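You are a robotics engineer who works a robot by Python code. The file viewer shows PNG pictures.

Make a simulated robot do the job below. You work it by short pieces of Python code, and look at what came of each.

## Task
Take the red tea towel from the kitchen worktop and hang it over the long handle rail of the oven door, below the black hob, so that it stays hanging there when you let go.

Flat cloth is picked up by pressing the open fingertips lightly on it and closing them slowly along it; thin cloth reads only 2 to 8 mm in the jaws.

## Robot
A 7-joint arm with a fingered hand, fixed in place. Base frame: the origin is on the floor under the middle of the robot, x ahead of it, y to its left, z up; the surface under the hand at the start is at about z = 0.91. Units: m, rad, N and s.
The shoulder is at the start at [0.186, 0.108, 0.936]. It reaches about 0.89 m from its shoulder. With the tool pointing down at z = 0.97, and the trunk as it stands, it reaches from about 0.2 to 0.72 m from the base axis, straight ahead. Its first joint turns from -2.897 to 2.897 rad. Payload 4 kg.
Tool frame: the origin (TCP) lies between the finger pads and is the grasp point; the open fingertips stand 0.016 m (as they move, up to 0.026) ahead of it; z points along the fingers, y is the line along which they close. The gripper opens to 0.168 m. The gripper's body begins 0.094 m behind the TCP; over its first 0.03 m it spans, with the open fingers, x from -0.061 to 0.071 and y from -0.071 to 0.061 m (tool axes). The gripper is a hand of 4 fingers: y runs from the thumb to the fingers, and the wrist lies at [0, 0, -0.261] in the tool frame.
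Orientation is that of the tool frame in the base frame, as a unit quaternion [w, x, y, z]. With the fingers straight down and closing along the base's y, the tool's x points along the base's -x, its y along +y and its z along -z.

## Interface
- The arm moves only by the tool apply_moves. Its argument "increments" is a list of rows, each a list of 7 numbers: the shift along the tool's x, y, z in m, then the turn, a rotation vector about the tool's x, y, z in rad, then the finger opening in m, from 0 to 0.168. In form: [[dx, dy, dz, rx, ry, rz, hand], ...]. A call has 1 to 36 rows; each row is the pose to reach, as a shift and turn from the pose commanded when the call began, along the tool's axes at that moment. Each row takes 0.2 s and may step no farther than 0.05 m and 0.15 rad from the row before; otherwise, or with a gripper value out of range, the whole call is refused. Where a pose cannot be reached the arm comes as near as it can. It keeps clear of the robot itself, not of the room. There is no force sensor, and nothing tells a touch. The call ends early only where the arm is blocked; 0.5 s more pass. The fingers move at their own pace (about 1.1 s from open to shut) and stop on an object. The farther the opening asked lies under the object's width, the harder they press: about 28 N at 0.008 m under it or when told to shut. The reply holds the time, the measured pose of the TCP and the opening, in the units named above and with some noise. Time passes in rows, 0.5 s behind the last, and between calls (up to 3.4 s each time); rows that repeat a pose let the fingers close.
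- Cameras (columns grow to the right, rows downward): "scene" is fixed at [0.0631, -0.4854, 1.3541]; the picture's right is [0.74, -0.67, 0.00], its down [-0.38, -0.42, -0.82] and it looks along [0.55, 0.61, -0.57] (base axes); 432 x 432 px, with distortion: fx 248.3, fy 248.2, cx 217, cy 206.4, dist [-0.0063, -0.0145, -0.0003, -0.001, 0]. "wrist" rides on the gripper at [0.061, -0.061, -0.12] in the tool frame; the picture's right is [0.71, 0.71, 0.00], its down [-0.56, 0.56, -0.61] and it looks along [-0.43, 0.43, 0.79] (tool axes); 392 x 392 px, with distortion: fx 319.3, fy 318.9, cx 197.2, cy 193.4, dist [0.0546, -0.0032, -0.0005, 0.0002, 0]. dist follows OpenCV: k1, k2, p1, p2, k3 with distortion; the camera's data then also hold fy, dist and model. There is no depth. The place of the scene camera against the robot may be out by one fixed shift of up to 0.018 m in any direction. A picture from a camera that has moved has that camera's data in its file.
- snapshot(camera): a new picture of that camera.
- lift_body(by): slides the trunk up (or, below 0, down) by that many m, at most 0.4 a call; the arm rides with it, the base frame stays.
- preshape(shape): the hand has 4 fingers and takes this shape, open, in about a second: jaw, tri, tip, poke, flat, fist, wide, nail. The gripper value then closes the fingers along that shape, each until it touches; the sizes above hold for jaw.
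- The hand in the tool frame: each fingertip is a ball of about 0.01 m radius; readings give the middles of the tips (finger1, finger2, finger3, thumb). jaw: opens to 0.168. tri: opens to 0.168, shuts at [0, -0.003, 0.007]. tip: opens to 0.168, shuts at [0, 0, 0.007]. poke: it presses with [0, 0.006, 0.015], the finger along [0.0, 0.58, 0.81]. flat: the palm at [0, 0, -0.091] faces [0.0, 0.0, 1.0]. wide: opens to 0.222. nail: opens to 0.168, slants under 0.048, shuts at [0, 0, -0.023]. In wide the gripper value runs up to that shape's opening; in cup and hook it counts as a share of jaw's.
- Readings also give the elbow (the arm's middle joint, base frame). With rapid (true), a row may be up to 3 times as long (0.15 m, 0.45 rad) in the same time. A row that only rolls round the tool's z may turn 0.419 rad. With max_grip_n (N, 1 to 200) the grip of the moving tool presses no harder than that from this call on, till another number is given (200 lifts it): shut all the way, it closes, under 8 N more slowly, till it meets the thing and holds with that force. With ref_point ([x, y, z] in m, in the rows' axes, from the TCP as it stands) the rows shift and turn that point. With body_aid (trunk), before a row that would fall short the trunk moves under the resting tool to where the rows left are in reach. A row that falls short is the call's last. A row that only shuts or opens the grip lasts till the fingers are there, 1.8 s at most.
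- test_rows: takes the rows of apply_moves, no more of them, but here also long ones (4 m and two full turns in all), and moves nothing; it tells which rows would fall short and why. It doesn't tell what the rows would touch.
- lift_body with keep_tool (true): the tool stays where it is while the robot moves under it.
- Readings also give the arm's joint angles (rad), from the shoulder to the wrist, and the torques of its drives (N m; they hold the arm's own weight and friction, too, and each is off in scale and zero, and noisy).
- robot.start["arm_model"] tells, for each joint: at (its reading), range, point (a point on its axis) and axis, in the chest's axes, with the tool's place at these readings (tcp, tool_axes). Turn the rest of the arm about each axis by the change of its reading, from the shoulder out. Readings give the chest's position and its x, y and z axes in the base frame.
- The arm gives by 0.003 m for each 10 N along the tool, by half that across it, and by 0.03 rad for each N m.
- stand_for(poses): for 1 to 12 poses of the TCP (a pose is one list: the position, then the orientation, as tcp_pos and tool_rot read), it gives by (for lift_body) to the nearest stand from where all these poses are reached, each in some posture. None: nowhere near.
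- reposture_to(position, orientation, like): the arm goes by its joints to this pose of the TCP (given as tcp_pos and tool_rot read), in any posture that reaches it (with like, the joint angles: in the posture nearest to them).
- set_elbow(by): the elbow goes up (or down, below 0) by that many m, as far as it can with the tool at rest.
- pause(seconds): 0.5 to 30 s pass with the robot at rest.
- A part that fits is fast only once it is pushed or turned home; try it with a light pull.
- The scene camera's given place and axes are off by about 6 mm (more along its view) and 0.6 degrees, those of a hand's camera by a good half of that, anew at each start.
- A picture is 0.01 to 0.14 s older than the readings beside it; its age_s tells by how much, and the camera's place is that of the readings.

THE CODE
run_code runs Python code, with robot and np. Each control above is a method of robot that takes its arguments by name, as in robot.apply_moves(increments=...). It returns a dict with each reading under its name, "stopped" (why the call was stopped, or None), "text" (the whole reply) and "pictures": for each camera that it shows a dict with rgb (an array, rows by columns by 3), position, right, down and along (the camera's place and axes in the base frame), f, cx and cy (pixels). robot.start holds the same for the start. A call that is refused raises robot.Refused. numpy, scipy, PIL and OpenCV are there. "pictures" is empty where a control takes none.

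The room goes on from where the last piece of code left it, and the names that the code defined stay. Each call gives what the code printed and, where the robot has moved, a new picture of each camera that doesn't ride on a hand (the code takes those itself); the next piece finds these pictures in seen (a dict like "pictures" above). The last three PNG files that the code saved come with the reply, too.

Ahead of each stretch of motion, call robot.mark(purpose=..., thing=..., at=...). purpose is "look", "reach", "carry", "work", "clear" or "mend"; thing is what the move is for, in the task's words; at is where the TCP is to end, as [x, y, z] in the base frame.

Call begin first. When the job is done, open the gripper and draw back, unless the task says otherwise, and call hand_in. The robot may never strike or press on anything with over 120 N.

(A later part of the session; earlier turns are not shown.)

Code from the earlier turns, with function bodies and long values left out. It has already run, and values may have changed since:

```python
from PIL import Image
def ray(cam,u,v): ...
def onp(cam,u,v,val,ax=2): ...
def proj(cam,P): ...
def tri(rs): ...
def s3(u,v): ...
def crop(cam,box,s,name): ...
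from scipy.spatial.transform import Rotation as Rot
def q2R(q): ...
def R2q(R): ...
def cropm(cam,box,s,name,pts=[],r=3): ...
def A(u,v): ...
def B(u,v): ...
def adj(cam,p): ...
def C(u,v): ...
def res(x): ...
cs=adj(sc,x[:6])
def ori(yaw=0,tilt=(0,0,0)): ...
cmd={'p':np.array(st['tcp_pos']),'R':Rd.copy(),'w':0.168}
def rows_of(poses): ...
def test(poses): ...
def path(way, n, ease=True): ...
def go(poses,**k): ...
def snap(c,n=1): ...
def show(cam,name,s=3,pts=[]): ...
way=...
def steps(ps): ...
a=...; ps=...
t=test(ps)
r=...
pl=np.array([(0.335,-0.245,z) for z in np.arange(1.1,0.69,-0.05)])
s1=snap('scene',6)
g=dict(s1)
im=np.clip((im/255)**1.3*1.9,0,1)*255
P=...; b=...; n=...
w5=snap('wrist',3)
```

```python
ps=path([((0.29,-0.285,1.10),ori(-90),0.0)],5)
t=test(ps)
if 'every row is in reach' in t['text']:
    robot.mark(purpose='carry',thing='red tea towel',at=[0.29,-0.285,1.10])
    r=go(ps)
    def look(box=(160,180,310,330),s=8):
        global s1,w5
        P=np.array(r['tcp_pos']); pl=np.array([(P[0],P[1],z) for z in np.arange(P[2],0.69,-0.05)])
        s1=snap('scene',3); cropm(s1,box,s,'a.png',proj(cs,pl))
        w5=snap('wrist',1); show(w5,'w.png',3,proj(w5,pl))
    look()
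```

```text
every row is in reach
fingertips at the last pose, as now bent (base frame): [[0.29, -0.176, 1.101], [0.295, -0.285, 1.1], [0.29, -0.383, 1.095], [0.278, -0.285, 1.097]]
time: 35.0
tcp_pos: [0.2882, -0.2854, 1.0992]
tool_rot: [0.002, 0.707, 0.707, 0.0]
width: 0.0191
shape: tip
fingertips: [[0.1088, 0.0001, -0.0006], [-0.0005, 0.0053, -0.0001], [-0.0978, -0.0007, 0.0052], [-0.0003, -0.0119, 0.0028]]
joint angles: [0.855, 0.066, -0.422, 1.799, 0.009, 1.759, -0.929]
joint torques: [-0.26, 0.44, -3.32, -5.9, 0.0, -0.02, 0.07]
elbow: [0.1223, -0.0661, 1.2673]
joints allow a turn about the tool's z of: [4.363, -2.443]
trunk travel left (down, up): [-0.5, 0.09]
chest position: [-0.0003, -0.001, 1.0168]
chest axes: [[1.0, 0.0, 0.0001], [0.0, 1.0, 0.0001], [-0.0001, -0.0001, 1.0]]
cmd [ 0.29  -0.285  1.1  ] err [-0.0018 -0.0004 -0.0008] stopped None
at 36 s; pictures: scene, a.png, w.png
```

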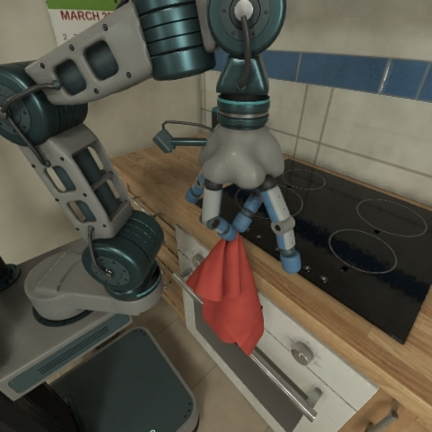

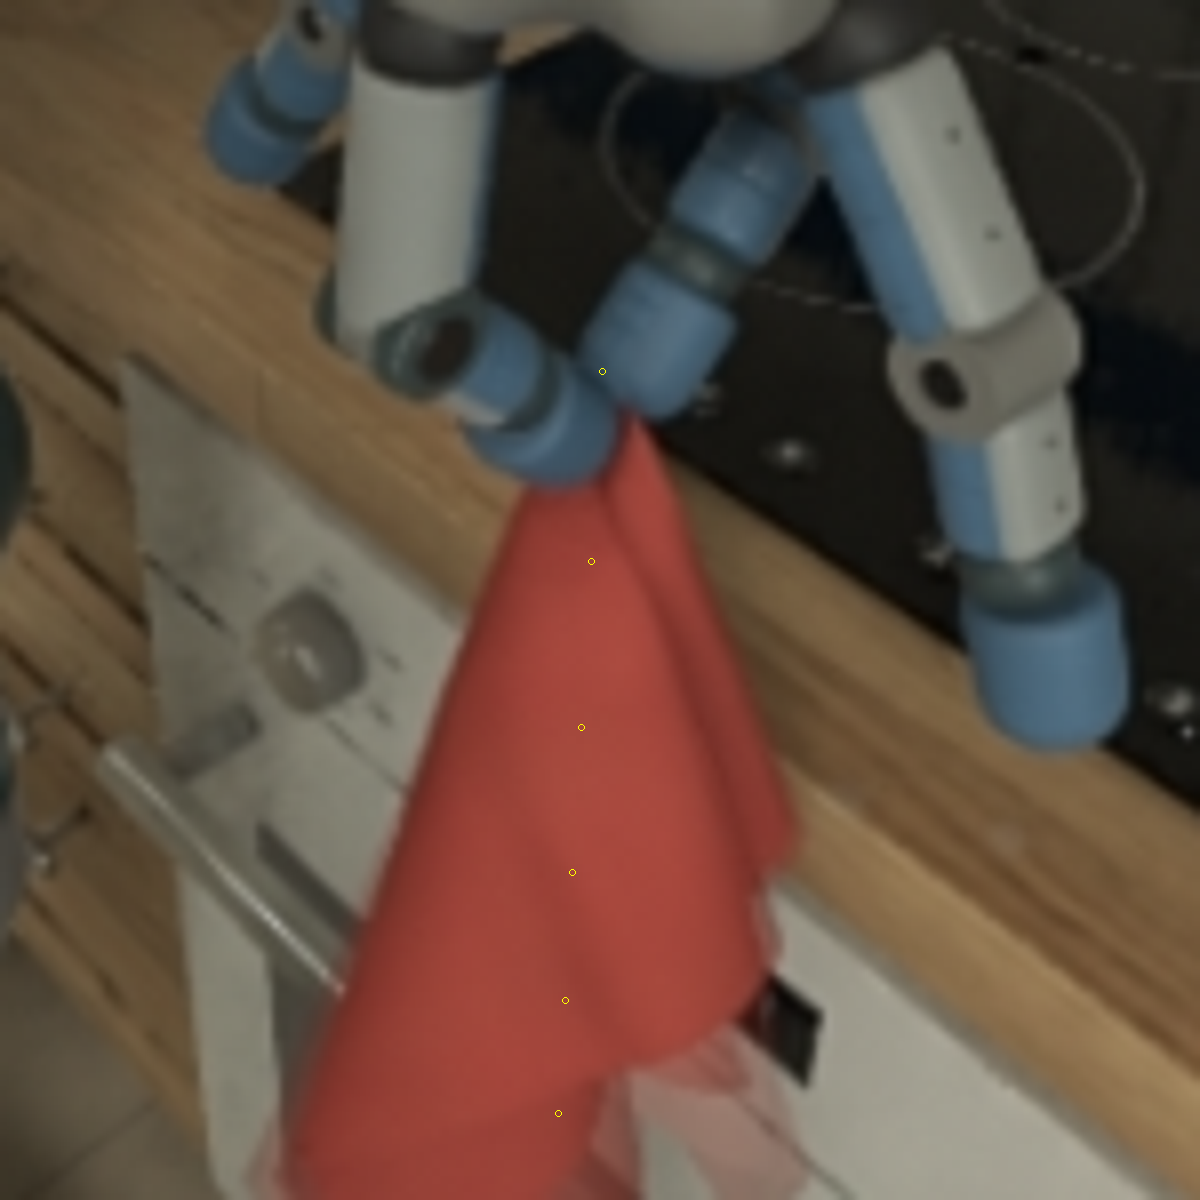

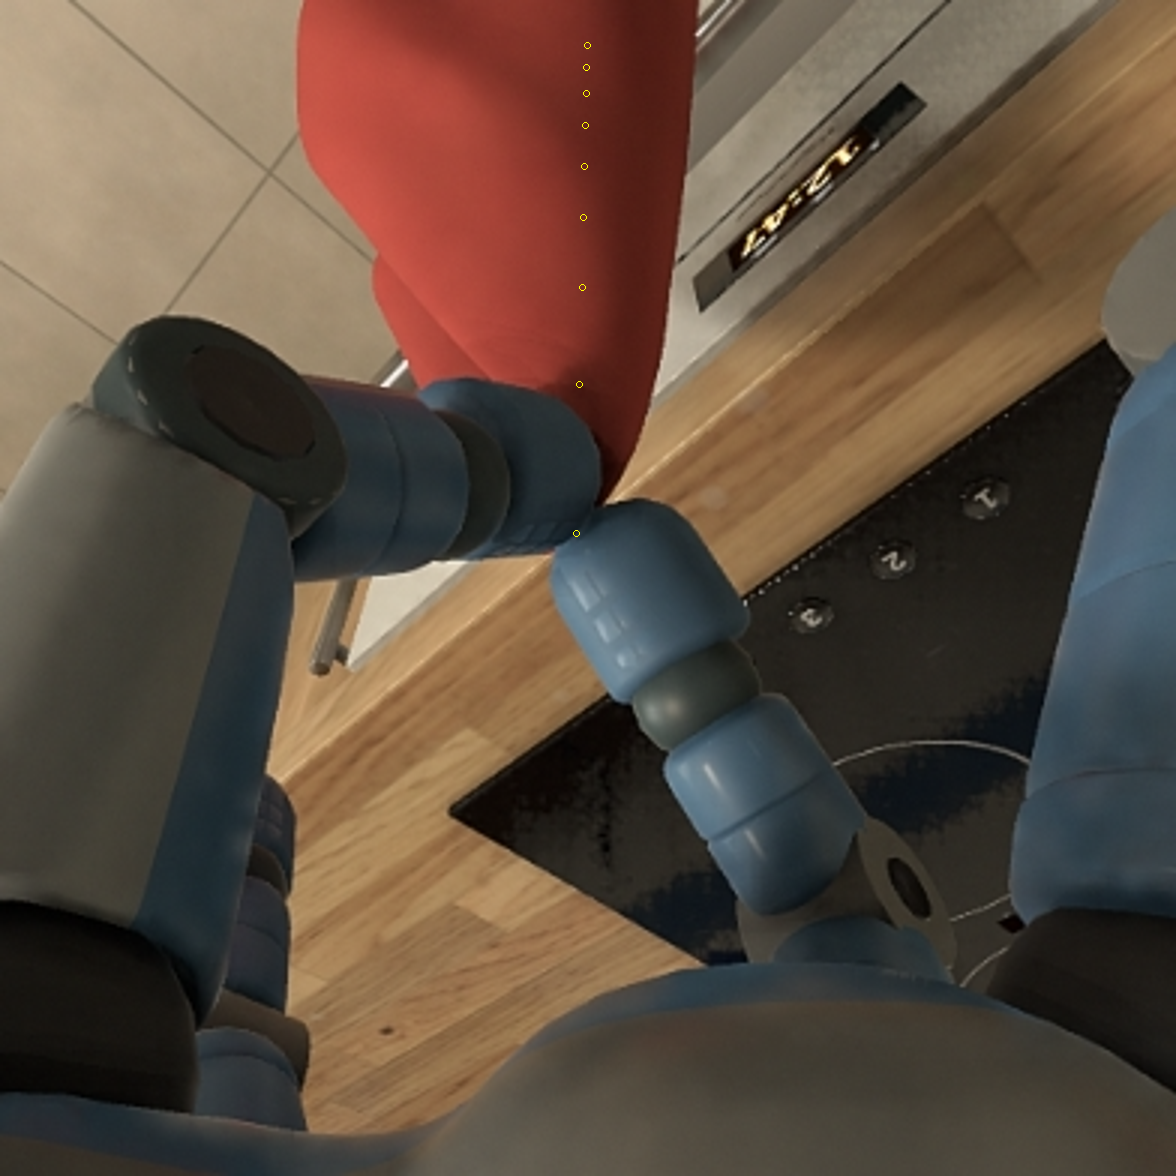

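```python
fr=[robot.snapshot(camera='scene') for i in range(6)]
print([f['time'] for f in fr])
box=(170,220,290,380)
W=Image.new('RGB',(120*4*3,160*4*2))
for i,f in enumerate(fr):
    W.paste(Image.fromarray(f['pictures']['scene']['rgb']).crop(box).resize((480,640),Image.BICUBIC),((i%3)*480,(i//3)*640))
W.save('b.png')
s1=fr[-1]['pictures']['scene']
P=np.array(r['tcp_pos']); pl=np.array([(P[0],P[1],z) for z in np.arange(P[2],0.69,-0.05)])
cropm(s1,box,8,'a.png',proj(cs,pl))
w5=snap('wrist',1); show(w5,'w.png',3,proj(w5,pl))
```

```text
Traceback (most recent call last):
  File "code16", line 3, in <module>
    print([f['time'] for f in fr])
           ~^^^^^^^^
KeyError: 'time'
at 39 s; pictures: none, as the robot has not moved
```

```python
print(fr[0]['text'])
box=(170,220,290,380)
W=Image.new('RGB',(120*4*3,160*4*2))
for i,f in enumerate(fr):
    W.paste(Image.fromarray(f['pictures']['scene']['rgb']).crop(box).resize((480,640),Image.BICUBIC),((i%3)*480,(i//3)*640))
W.save('b.png')
s1=snap('scene',1)
P=np.array(r['tcp_pos']); pl=np.array([(P[0],P[1],z) for z in np.arange(P[2],0.69,-0.05)])
cropm(s1,box,8,'a.png',proj(cs,pl))
w5=snap('wrist',1); show(w5,'w.png',3,proj(w5,pl))
```

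```text
taken
at 43 s; pictures: b.png, a.png, w.png
```

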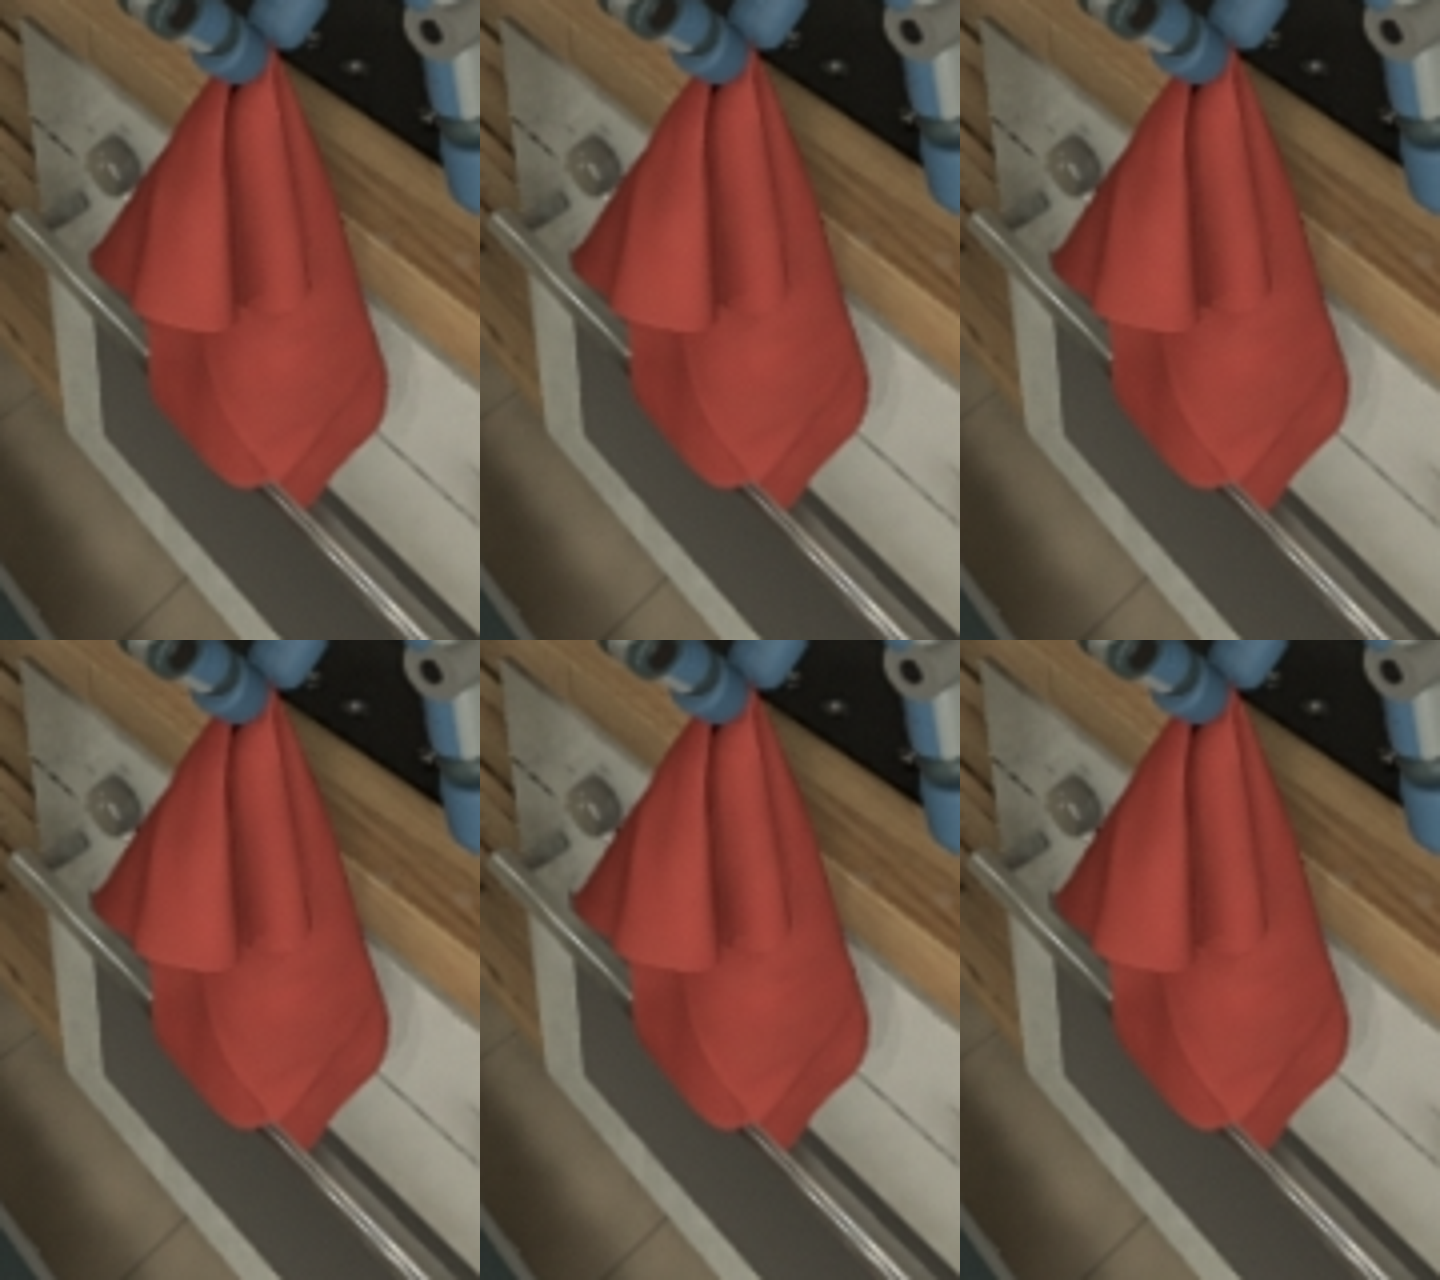

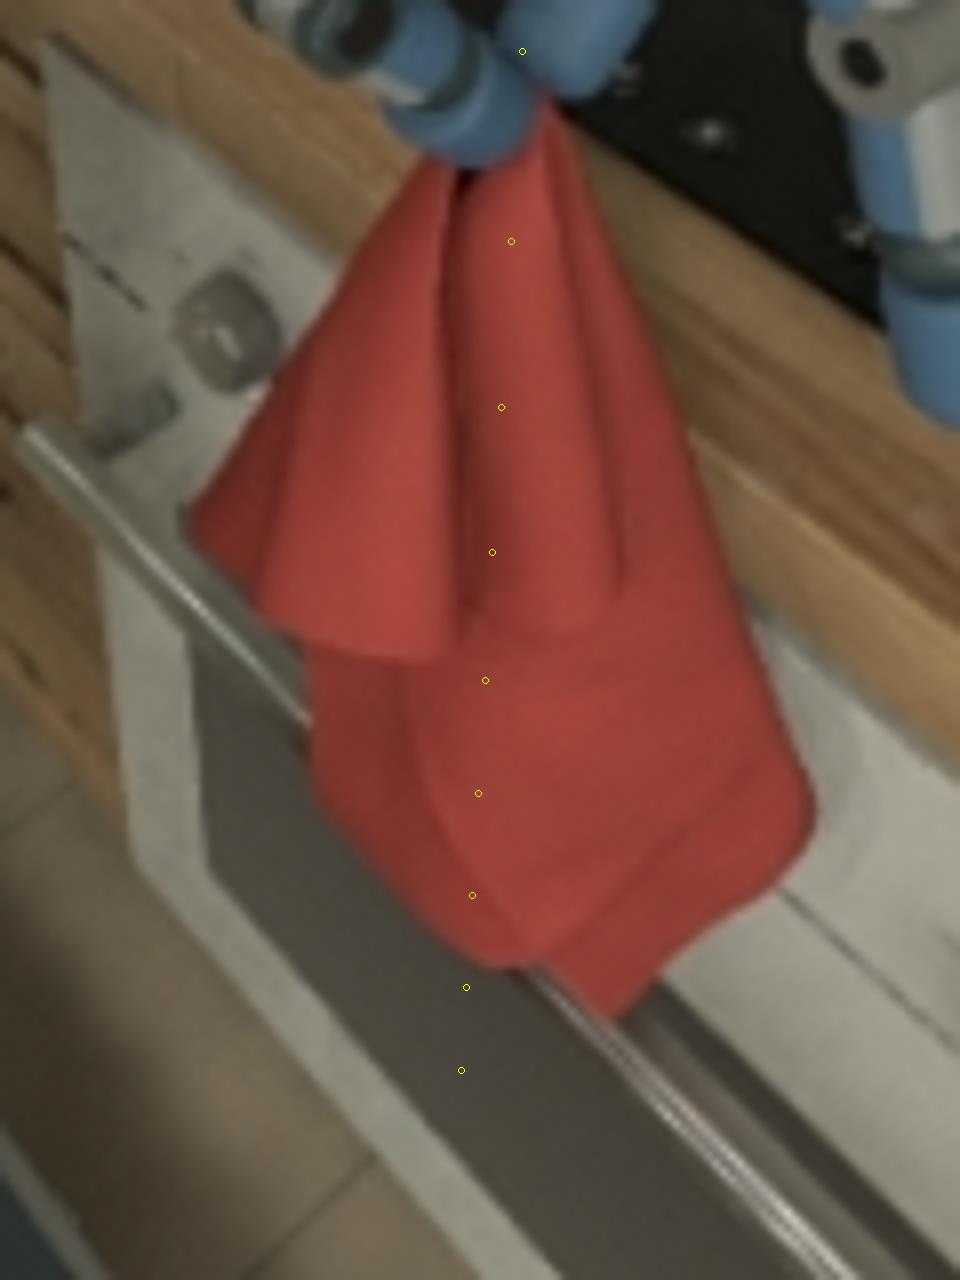

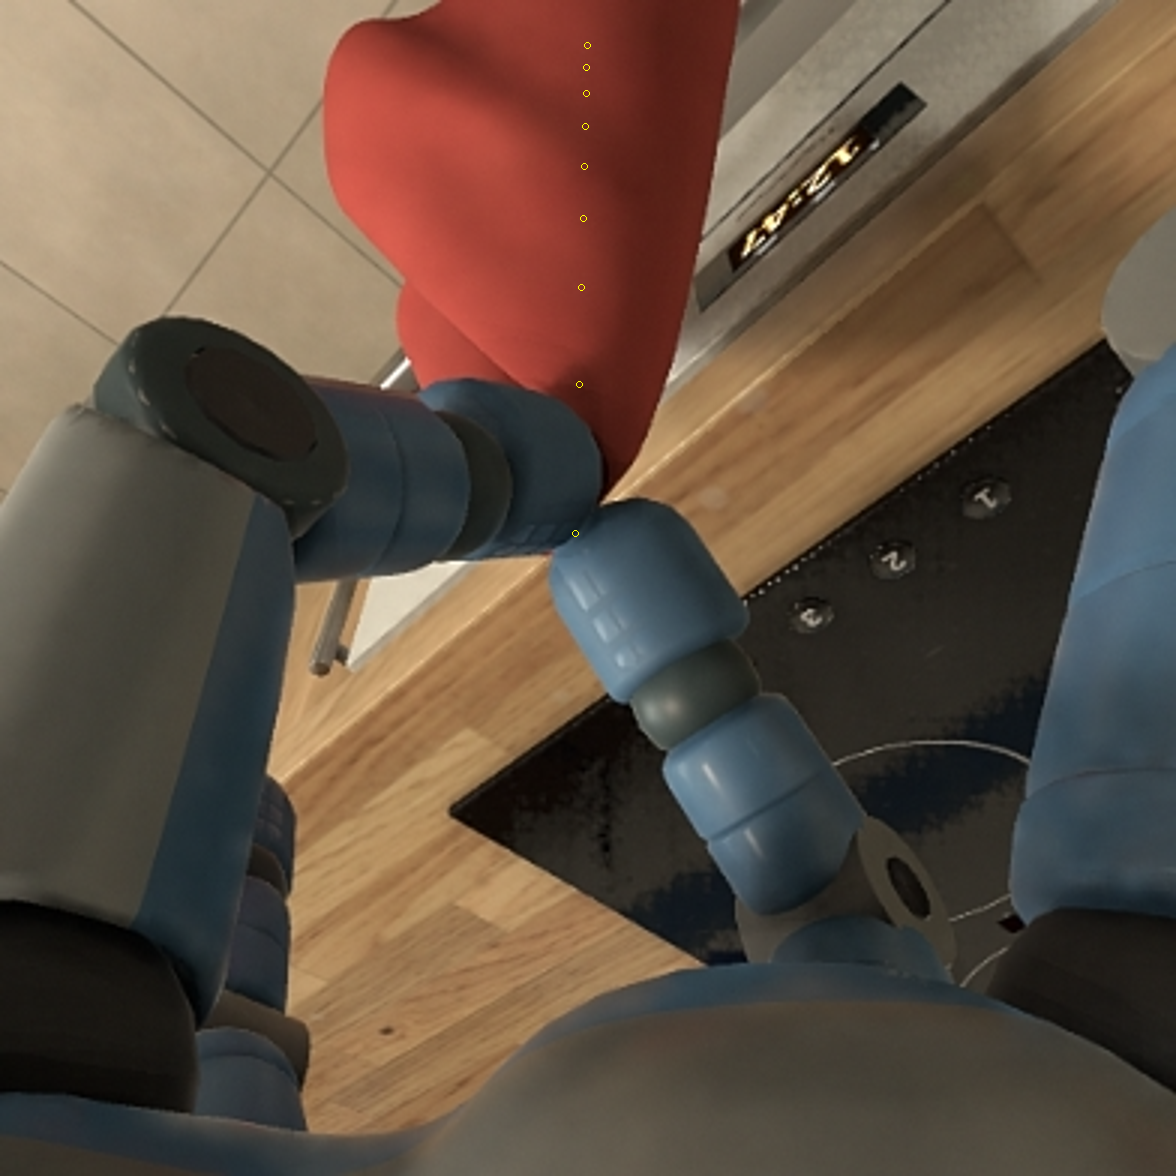

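```python
def onsph(cam,uv,P,L):
    o,d=ray(cam,*uv); b=d@(o-P); c=(o-P)@(o-P)-L*L; D=b*b-c
    return o+d*(-b+np.sqrt(D)) if D>0 else None
D8=lambda u,v:(170+u/8-.5,220+v/8-.5)
P=np.array(r['tcp_pos'])-[0,0,0.01]
for n,uv in dict(c1=(612,1020),c2=(530,950),f=(490,968),g=(315,790),h=(815,820),i=(190,520),j=(440,655),k=(620,590),l=(255,605)).items():
    print(n,[onsph(cs,D8(*uv),P,L) for L in (0.15,0.2,0.25,0.29,0.32)])
# display corners, both cameras
print('disp',tri([ray(cs,*A(1078,1018)),ray(w5,*s3(701,311))]),tri([ray(cs,*A(1058,1108)),ray(w5,*s3(692,276))]),tri([ray(cs,*A(745,735)),ray(w5,*s3(927,104))]),tri([ray(cs,*A(742,830)),ray(w5,*s3(902,82))]))
print('hob',tri([ray(cs,*s3(1211,1032)),ray(w5,*s3(448,812))]))
print('oven tr',tri([ray(cs,*B(1088,770)),ray(w5,*s3(350,670))]))
print('edge',onp(w5,*s3(285,780),0.91),onp(w5,*s3(1150,25),0.91))
print('rail',[onp(w5,*s3(398,375),z) for z in (0.70,0.71)])
```

```text
c1 [None, array([ 0.2458, -0.3655,  0.9109]), array([ 0.272 , -0.3478,  0.8477]), array([ 0.2903, -0.3354,  0.8036]), array([ 0.3033, -0.3266,  0.7722])]
c2 [array([ 0.209 , -0.3718,  0.9956]), array([ 0.2476, -0.3406,  0.9013]), array([ 0.2717, -0.321 ,  0.8423]), array([ 0.289, -0.307,  0.8  ]), array([ 0.3014, -0.297 ,  0.7697])]
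f [None, array([ 0.2376, -0.3381,  0.903 ]), array([ 0.261 , -0.3177,  0.8428]), array([ 0.2776, -0.3032,  0.7999]), array([ 0.2894, -0.2928,  0.7693])]
g [array([ 0.2141, -0.3083,  0.9608]), array([ 0.2393, -0.2776,  0.8954]), array([ 0.2595, -0.253 ,  0.843 ]), array([ 0.2744, -0.2347,  0.804 ]), array([ 0.2853, -0.2214,  0.7757])]
h [array([ 0.2745, -0.3851,  0.978 ]), array([ 0.3146, -0.3656,  0.9079]), array([ 0.3449, -0.3508,  0.8547]), array([ 0.3673, -0.3399,  0.8156]), array([ 0.3834, -0.332 ,  0.7873])]
i [array([ 0.2377, -0.236 ,  0.9569]), array([ 0.2591, -0.2044,  0.9087]), array([ 0.2785, -0.1757,  0.8648]), array([ 0.2935, -0.1536,  0.8309]), array([ 0.3045, -0.1373,  0.806 ])]
j [array([ 0.264 , -0.2932,  0.9414]), array([ 0.2893, -0.2683,  0.8899]), array([ 0.3121, -0.2458,  0.8435]), array([ 0.3296, -0.2285,  0.8079]), array([ 0.3425, -0.2158,  0.7816])]
k [array([ 0.3067, -0.3092,  0.9423]), array([ 0.3352, -0.2881,  0.8948]), array([ 0.3616, -0.2685,  0.8508]), array([ 0.3821, -0.2534,  0.8167]), array([ 0.3972, -0.2421,  0.7915])]
l [array([ 0.2372, -0.2602,  0.9504]), array([ 0.2595, -0.2304,  0.8991]), array([ 0.2795, -0.2037,  0.8531]), array([ 0.2947, -0.1832,  0.8179]), array([ 0.306 , -0.1682,  0.792 ])]
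disp (array([ 0.3769, -0.3052,  0.8264]), [np.float64(0.0005809761161199568), np.float64(0.0005809761161198819)]) (array([ 0.3752, -0.3049,  0.7912]), [np.float64(0.00010841984471885394), np.float64(0.00010841984471885005)]) (array([ 0.3772, -0.195 ,  0.825 ]), [np.float64(0.0002635498001585554), np.float64(0.00026354980015854383)]) (array([ 0.3778, -0.1949,  0.7859]), [np.float64(0.0001362984010969793), np.float64(0.00013629840109714354)])
hob (array([ 0.4486, -0.5448,  0.9143]), [np.float64(0.002822871711658136), np.float64(0.002822871711658206)])
oven tr (array([ 0.3795, -0.548 ,  0.8628]), [np.float64(0.0019539301481048847), np.float64(0.0019539301481050434)])
edge [ 0.3831 -0.5883  0.91  ] [ 0.3725 -0.1484  0.91  ]
rail [array([ 0.3286, -0.4835,  0.7   ]), array([ 0.3267, -0.4785,  0.71  ])]
at 43 s; pictures: none, as the robot has not moved
```

```python
ps=path([((0.325,-0.27,1.10),ori(-135),0.0)],9)
print(steps(ps))
t=test(ps)
if 'every row is in reach' in t['text']:
    robot.mark(purpose='carry',thing='red tea towel',at=[0.325,-0.27,1.10])
    r=go(ps)
```

```text
(np.float64(0.005424339818991458), 0.11188008025604693)
every row is in reach
fingertips at the last pose, as now bent (base frame): [[0.402, -0.193, 1.101], [0.329, -0.274, 1.101], [0.256, -0.339, 1.095], [0.317, -0.262, 1.097]]
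time: 48.9
tcp_pos: [0.3252, -0.27, 1.0989]
tool_rot: [0.0, 0.924, 0.382, 0.0]
width: 0.0185
shape: tip
fingertips: [[0.1088, 0.0001, -0.0006], [-0.0003, 0.0053, -0.0008], [-0.0978, -0.0007, 0.0052], [-0.0003, -0.0119, 0.0028]]
joint angles: [0.632, 0.288, -0.36, 1.754, 0.0, 1.747, -0.134]
joint torques: [-0.51, 0.26, -3.62, -6.27, 0.04, -0.02, 0.08]
elbow: [0.157, -0.0481, 1.2714]
joints allow a turn about the tool's z of: [3.316, -3.316]
trunk travel left (down, up): [-0.5, 0.09]
chest position: [-0.0002, -0.001, 1.0168]
chest axes: [[1.0, 0.0, 0.0], [0.0, 1.0, 0.0001], [0.0, -0.0001, 1.0]]
cmd [ 0.325 -0.27   1.1  ] err [ 0.0002  0.     -0.0011] stopped None
at 49 s; pictures: scene
```

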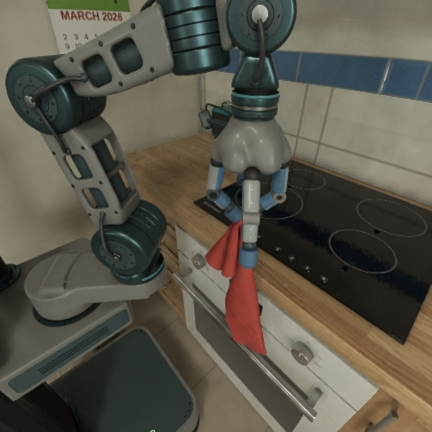

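```python
railpts=np.array([(0.33,y,0.705) for y in np.arange(-0.5,0.01,0.05)])
def look(box=(170,200,300,380),s=7):
    global s1,w5
    P=np.array(r['tcp_pos']); pl=np.array([(P[0],P[1],z) for z in np.arange(P[2],0.69,-0.05)])
    s1=snap('scene',2); cropm(s1,box,s,'a.png',proj(cs,pl) if len(pl) else [])
    w5=snap('wrist',1); show(w5,'w.png',3,proj(w5,pl) if len(pl) else [])
look()
```

```text
at 51 s; pictures: a.png, w.png
```

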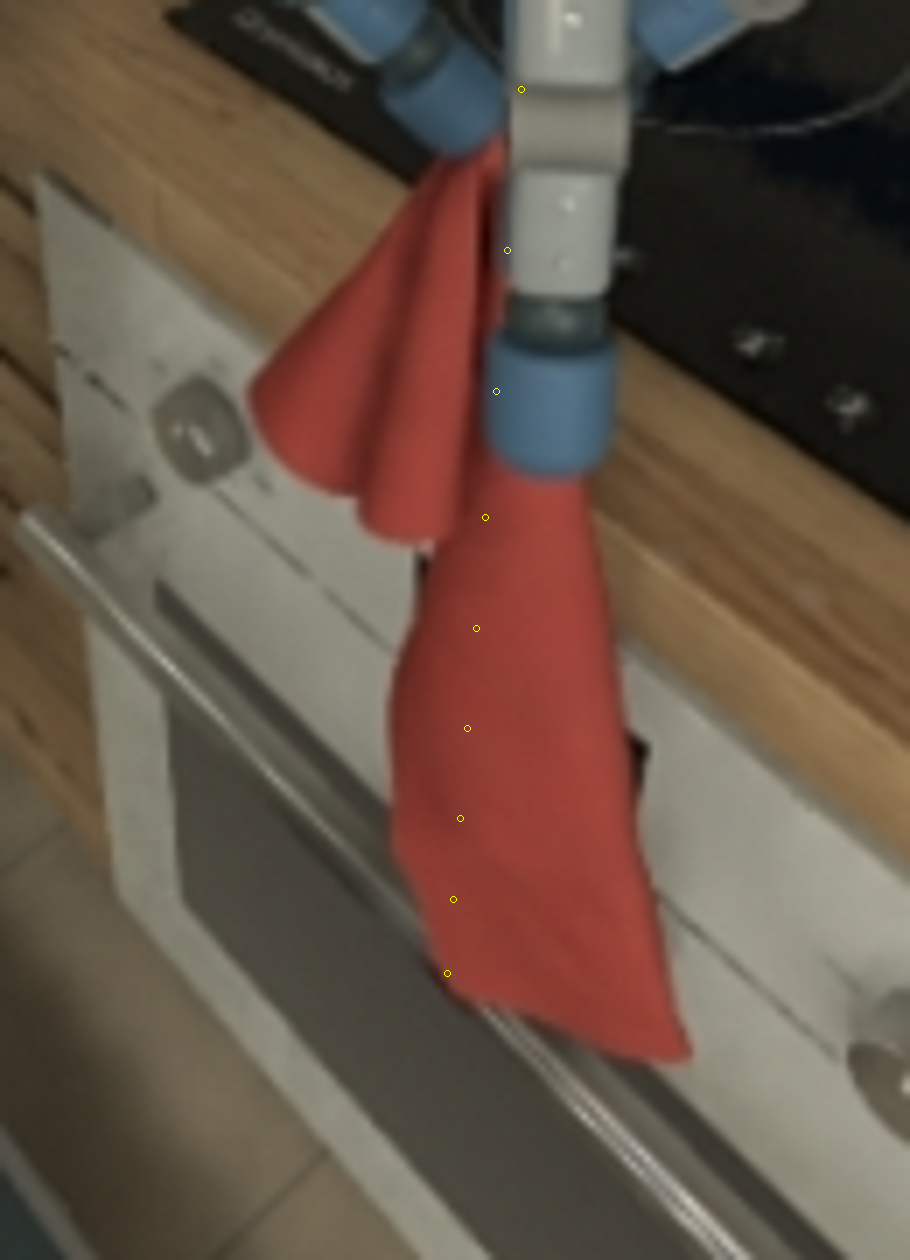

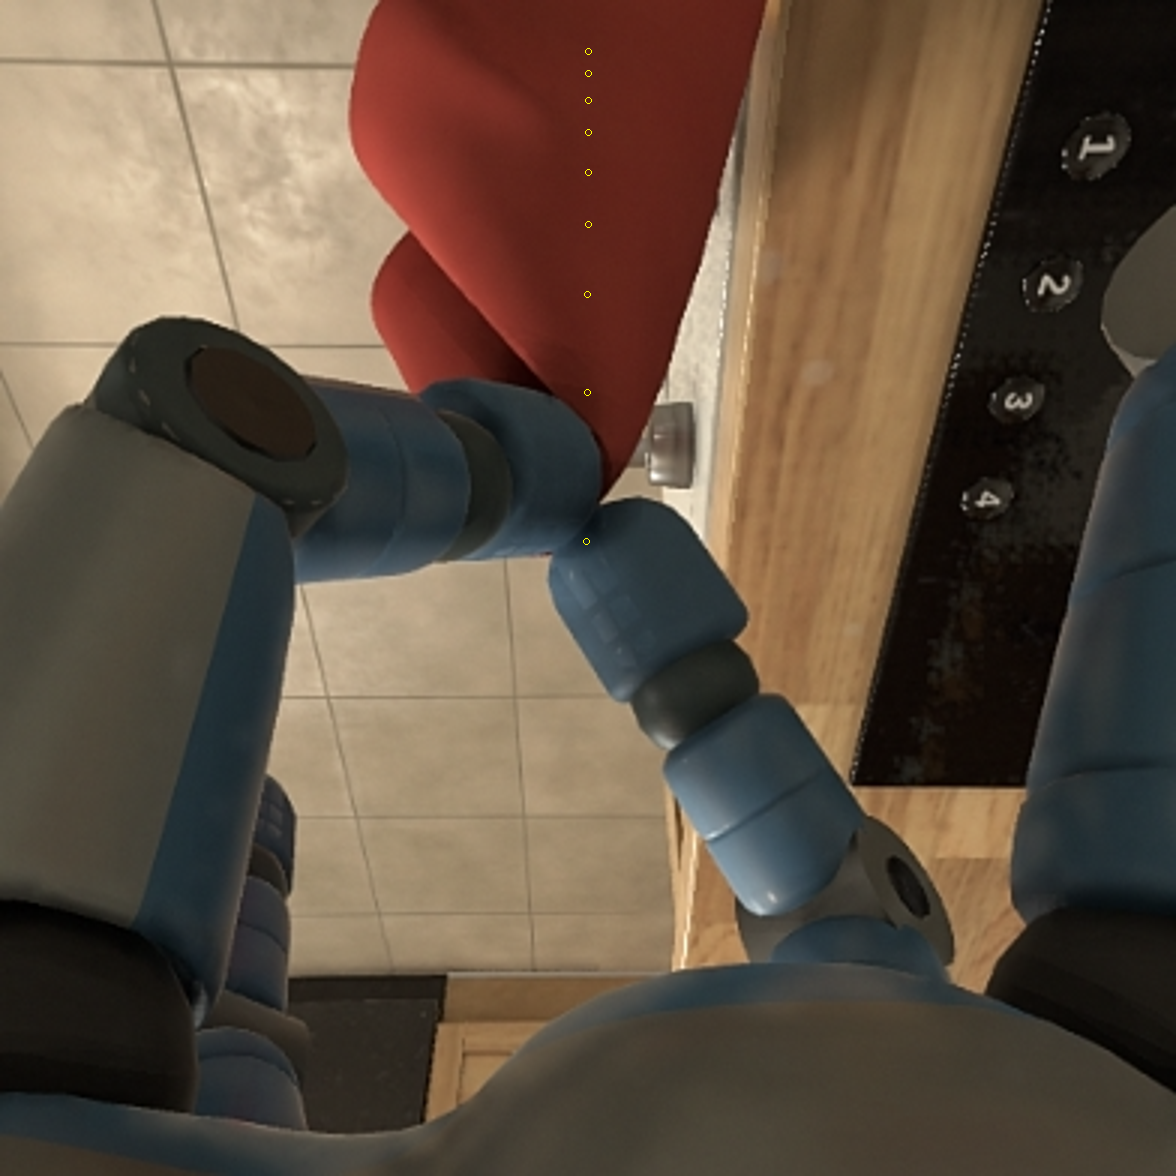

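```python
D7=lambda u,v:(170+u/7-.5,200+v/7-.5)
P=np.array(r['tcp_pos'])-[0,0,0.01]
s1=snap('scene',4)
g=dict(s1); im=s1['rgb'].astype(float); g['rgb']=(np.clip((im/255)**1.6*2.6,0,1)*255).astype(np.uint8)
cropm(g,(205,265,290,370),11,'b.png')
for n,uv in dict(c1=(690,1060),m=(600,1050),m2=(520,1015),c2=(455,990),g=(395,840),g2=(390,700)).items():
    print(n,[onsph(cs,D7(*uv),P,L) for L in (0.25,0.28,0.30,0.32,0.34)], 'door',onp(cs,*D7(*uv),0.372,0))
```

```text
c1 [array([ 0.2869, -0.3858,  0.8707]), array([ 0.3054, -0.3773,  0.8311]), array([ 0.3166, -0.3722,  0.807 ]), array([ 0.3273, -0.3673,  0.7841]), array([ 0.3376, -0.3626,  0.762 ])] door [ 0.372  -0.3469  0.6882]
m [array([ 0.2745, -0.3668,  0.8641]), array([ 0.2914, -0.3571,  0.8249]), array([ 0.3018, -0.3511,  0.801 ]), array([ 0.3117, -0.3454,  0.7782]), array([ 0.3212, -0.3399,  0.7562])] door [ 0.372  -0.3106  0.6391]
m2 [array([ 0.2684, -0.3445,  0.8571]), array([ 0.2841, -0.3334,  0.8193]), array([ 0.2938, -0.3266,  0.796 ]), array([ 0.303 , -0.32  ,  0.7736]), array([ 0.312 , -0.3137,  0.752 ])] door [ 0.372  -0.2714  0.6073]
c2 [array([ 0.2614, -0.3269,  0.854 ]), array([ 0.2762, -0.3148,  0.8169]), array([ 0.2853, -0.3073,  0.7939]), array([ 0.2941, -0.3   ,  0.7718]), array([ 0.3026, -0.293 ,  0.7504])] door [ 0.372  -0.2359  0.5757]
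g [array([ 0.2847, -0.2791,  0.8424]), array([ 0.2987, -0.2657,  0.8102]), array([ 0.3077, -0.2572,  0.7897]), array([ 0.3164, -0.2489,  0.7697]), array([ 0.3249, -0.2407,  0.7502])] door [ 0.372  -0.1957  0.6419]
g2 [array([ 0.3181, -0.2419,  0.8406]), array([ 0.3323, -0.228 ,  0.8122]), array([ 0.3416, -0.219 ,  0.7937]), array([ 0.3507, -0.2101,  0.7756]), array([ 0.3596, -0.2014,  0.7577])] door [ 0.372  -0.1893  0.733 ]
at 55 s; pictures: b.png
```

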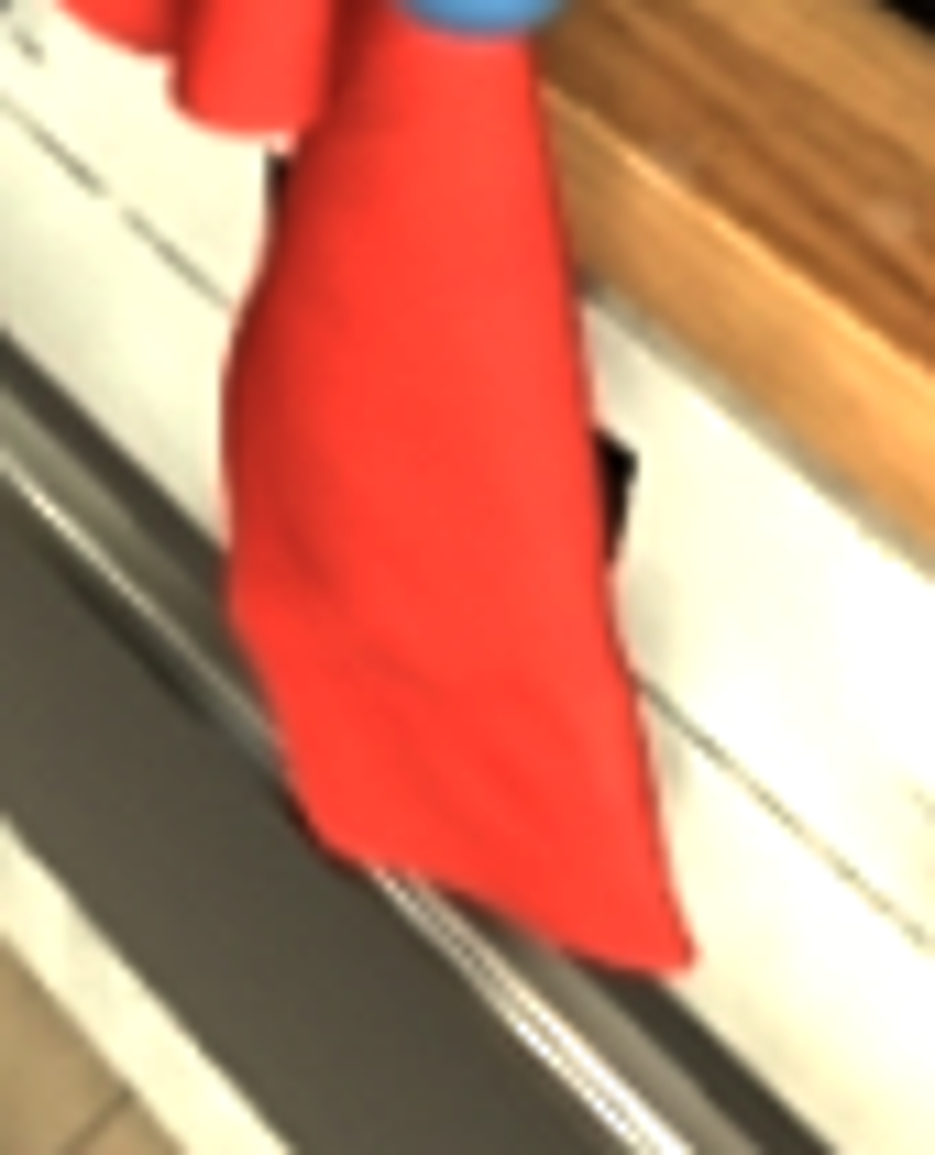

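```python
ps=path([((0.395,-0.26,1.085),ori(-135),0.0)],7)
t=test(ps)
if 'every row is in reach' in t['text']:
    robot.mark(purpose='carry',thing='red tea towel',at=[0.395,-0.26,1.085])
    r=go(ps)
    look()
```

```text
every row is in reach
fingertips at the last pose, as now bent (base frame): [[0.472, -0.183, 1.086], [0.399, -0.264, 1.086], [0.326, -0.329, 1.08], [0.387, -0.252, 1.082]]
time: 60.0
tcp_pos: [0.3951, -0.2603, 1.085]
tool_rot: [0.0, 0.924, 0.383, 0.0]
width: 0.0185
shape: tip
fingertips: [[0.1088, 0.0001, -0.0006], [-0.0003, 0.0053, -0.0008], [-0.0978, -0.0007, 0.0052], [-0.0001, -0.0112, 0.0035]]
joint angles: [0.503, 0.258, -0.213, 1.679, -0.007, 1.672, 0.03]
joint torques: [-0.1, -0.48, -6.06, -6.03, 0.11, -0.05, 0.01]
elbow: [0.1889, -0.0659, 1.279]
joints allow a turn about the tool's z of: [3.142, -3.316]
trunk travel left (down, up): [-0.5, 0.09]
chest position: [-0.0002, -0.0008, 1.0168]
chest axes: [[1.0, 0.0, 0.0], [0.0, 1.0, -0.0001], [0.0, 0.0001, 1.0]]
cmd [ 0.395 -0.26   1.085] err [ 0.0001 -0.0003  0.    ] stopped None
at 60 s; pictures: scene, a.png, w.png
```

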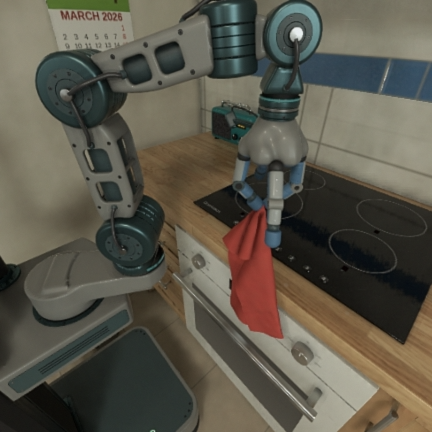

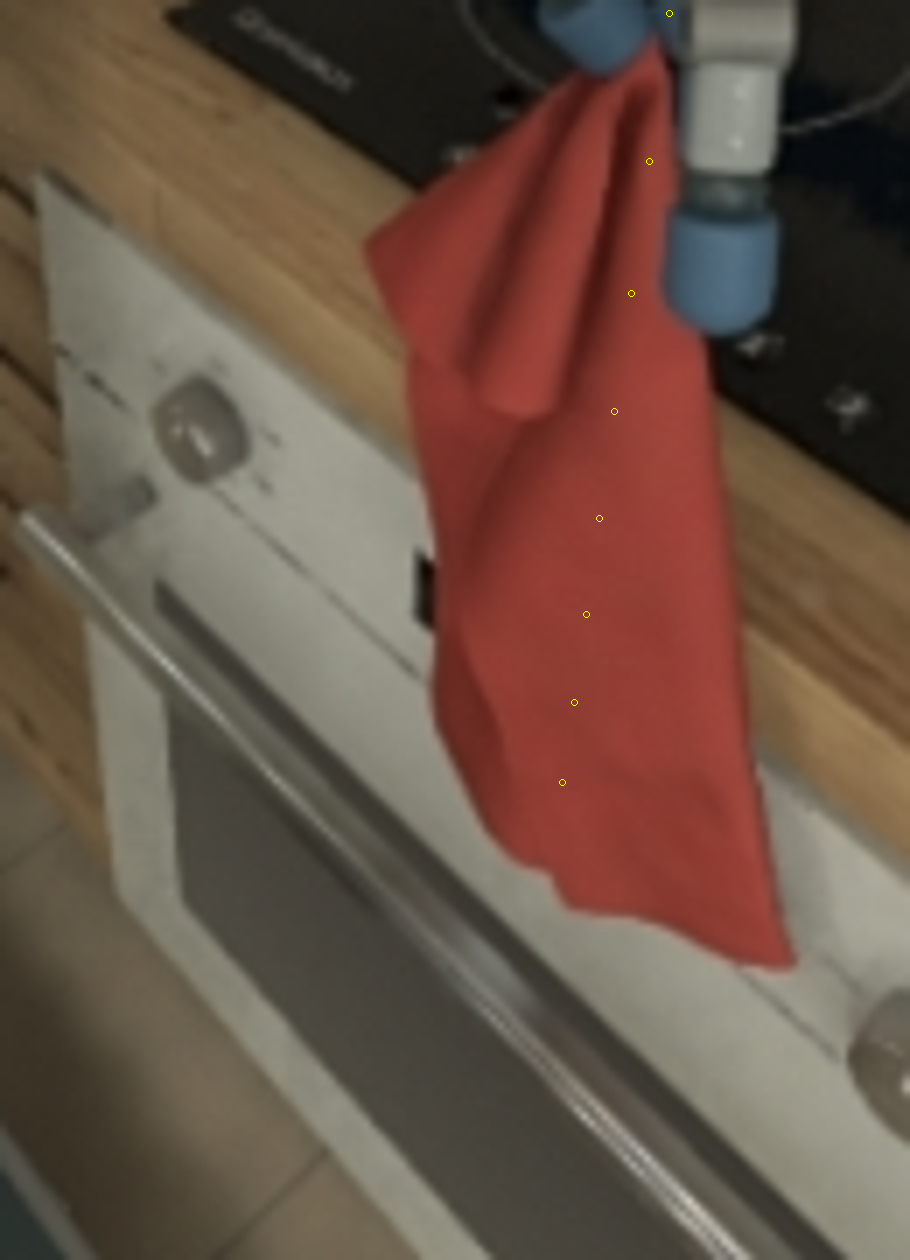

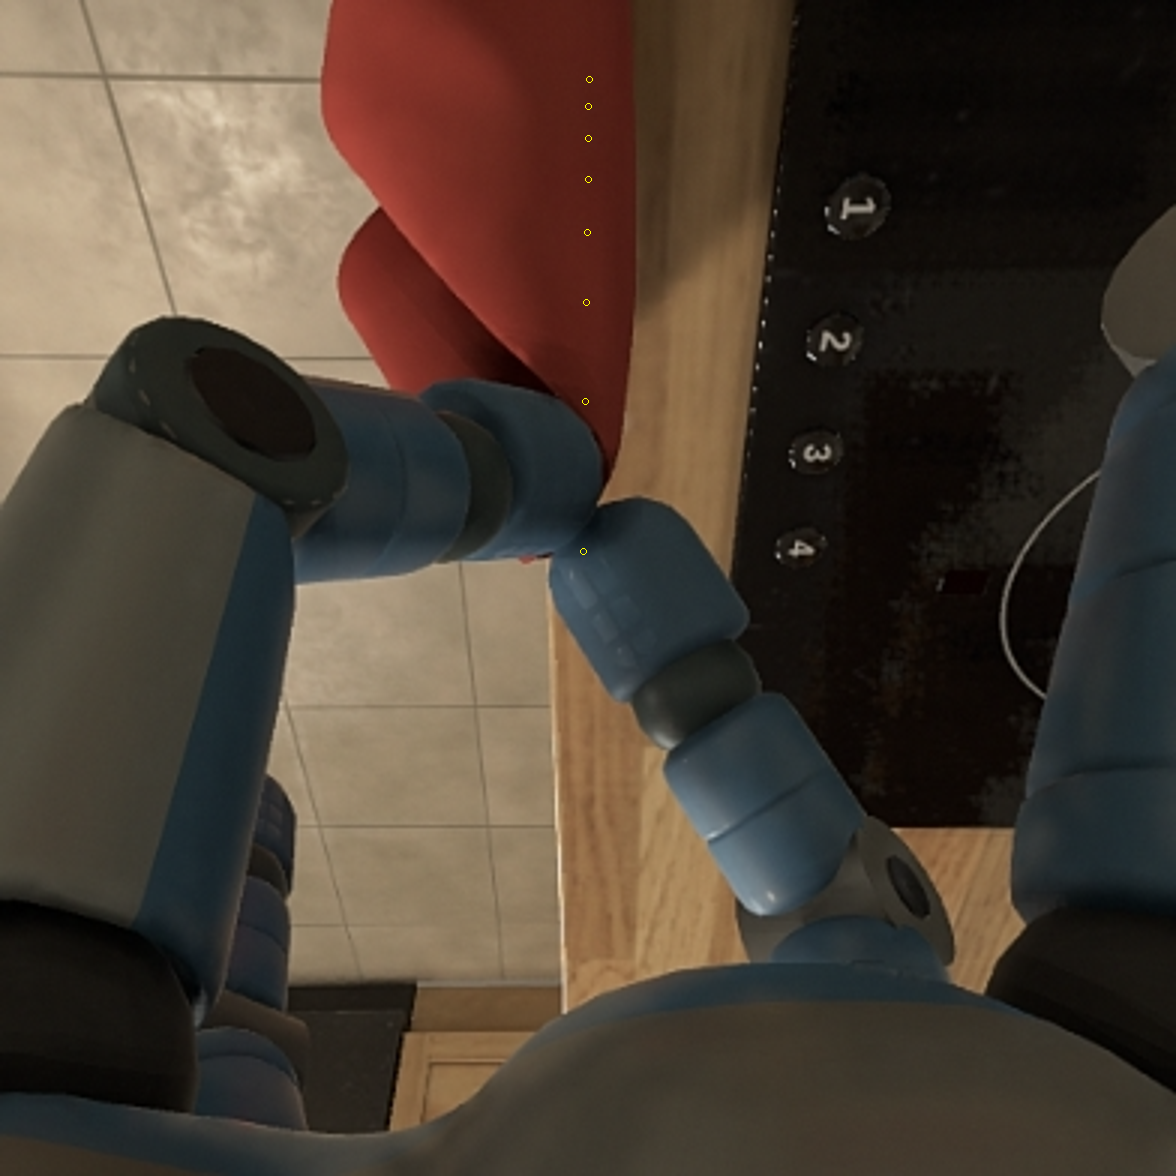

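```python
P=np.array(r['tcp_pos'])-[0,0,0.01]
look()
for n,uv in dict(c1=(795,965),m=(650,925),c2=(570,908),m2=(520,865),g=(435,720)).items():
    print(n,[onsph(cs,D7(*uv),P,L) for L in (0.28,0.30,0.32,0.34)], 'door',onp(cs,*D7(*uv),0.372,0))
g=dict(s1); im=s1['rgb'].astype(float); g['rgb']=(np.clip((im/255)**1.6*2.0,0,1)*255).astype(np.uint8)
cropm(g,(215,255,300,360),11,'b.png')
```

```text
c1 [array([ 0.3526, -0.38  ,  0.8255]), array([ 0.3672, -0.3746,  0.799 ]), array([ 0.3807, -0.3695,  0.7746]), array([ 0.3935, -0.3648,  0.7515])] door [ 0.372  -0.3728  0.7903]
m [array([ 0.3366, -0.3398,  0.813 ]), array([ 0.3496, -0.3328,  0.7875]), array([ 0.3617, -0.3262,  0.7636]), array([ 0.3733, -0.3199,  0.741 ])] door [ 0.372  -0.3206  0.7434]
c2 [array([ 0.3234, -0.3189,  0.8108]), array([ 0.3357, -0.3109,  0.7853]), array([ 0.3471, -0.3034,  0.7616]), array([ 0.358 , -0.2963,  0.7389])] door [ 0.372  -0.2871  0.71  ]
m2 [array([ 0.3242, -0.2973,  0.8067]), array([ 0.3359, -0.2887,  0.7823]), array([ 0.3469, -0.2806,  0.7593]), array([ 0.3575, -0.2728,  0.7373])] door [ 0.372  -0.2621  0.7071]
g [array([ 0.3444, -0.2387,  0.8005]), array([ 0.3552, -0.2289,  0.7793]), array([ 0.3656, -0.2196,  0.759 ]), array([ 0.3757, -0.2105,  0.7392])] door [ 0.372  -0.2139  0.7465]
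at 64 s; pictures: a.png, w.png, b.png
```

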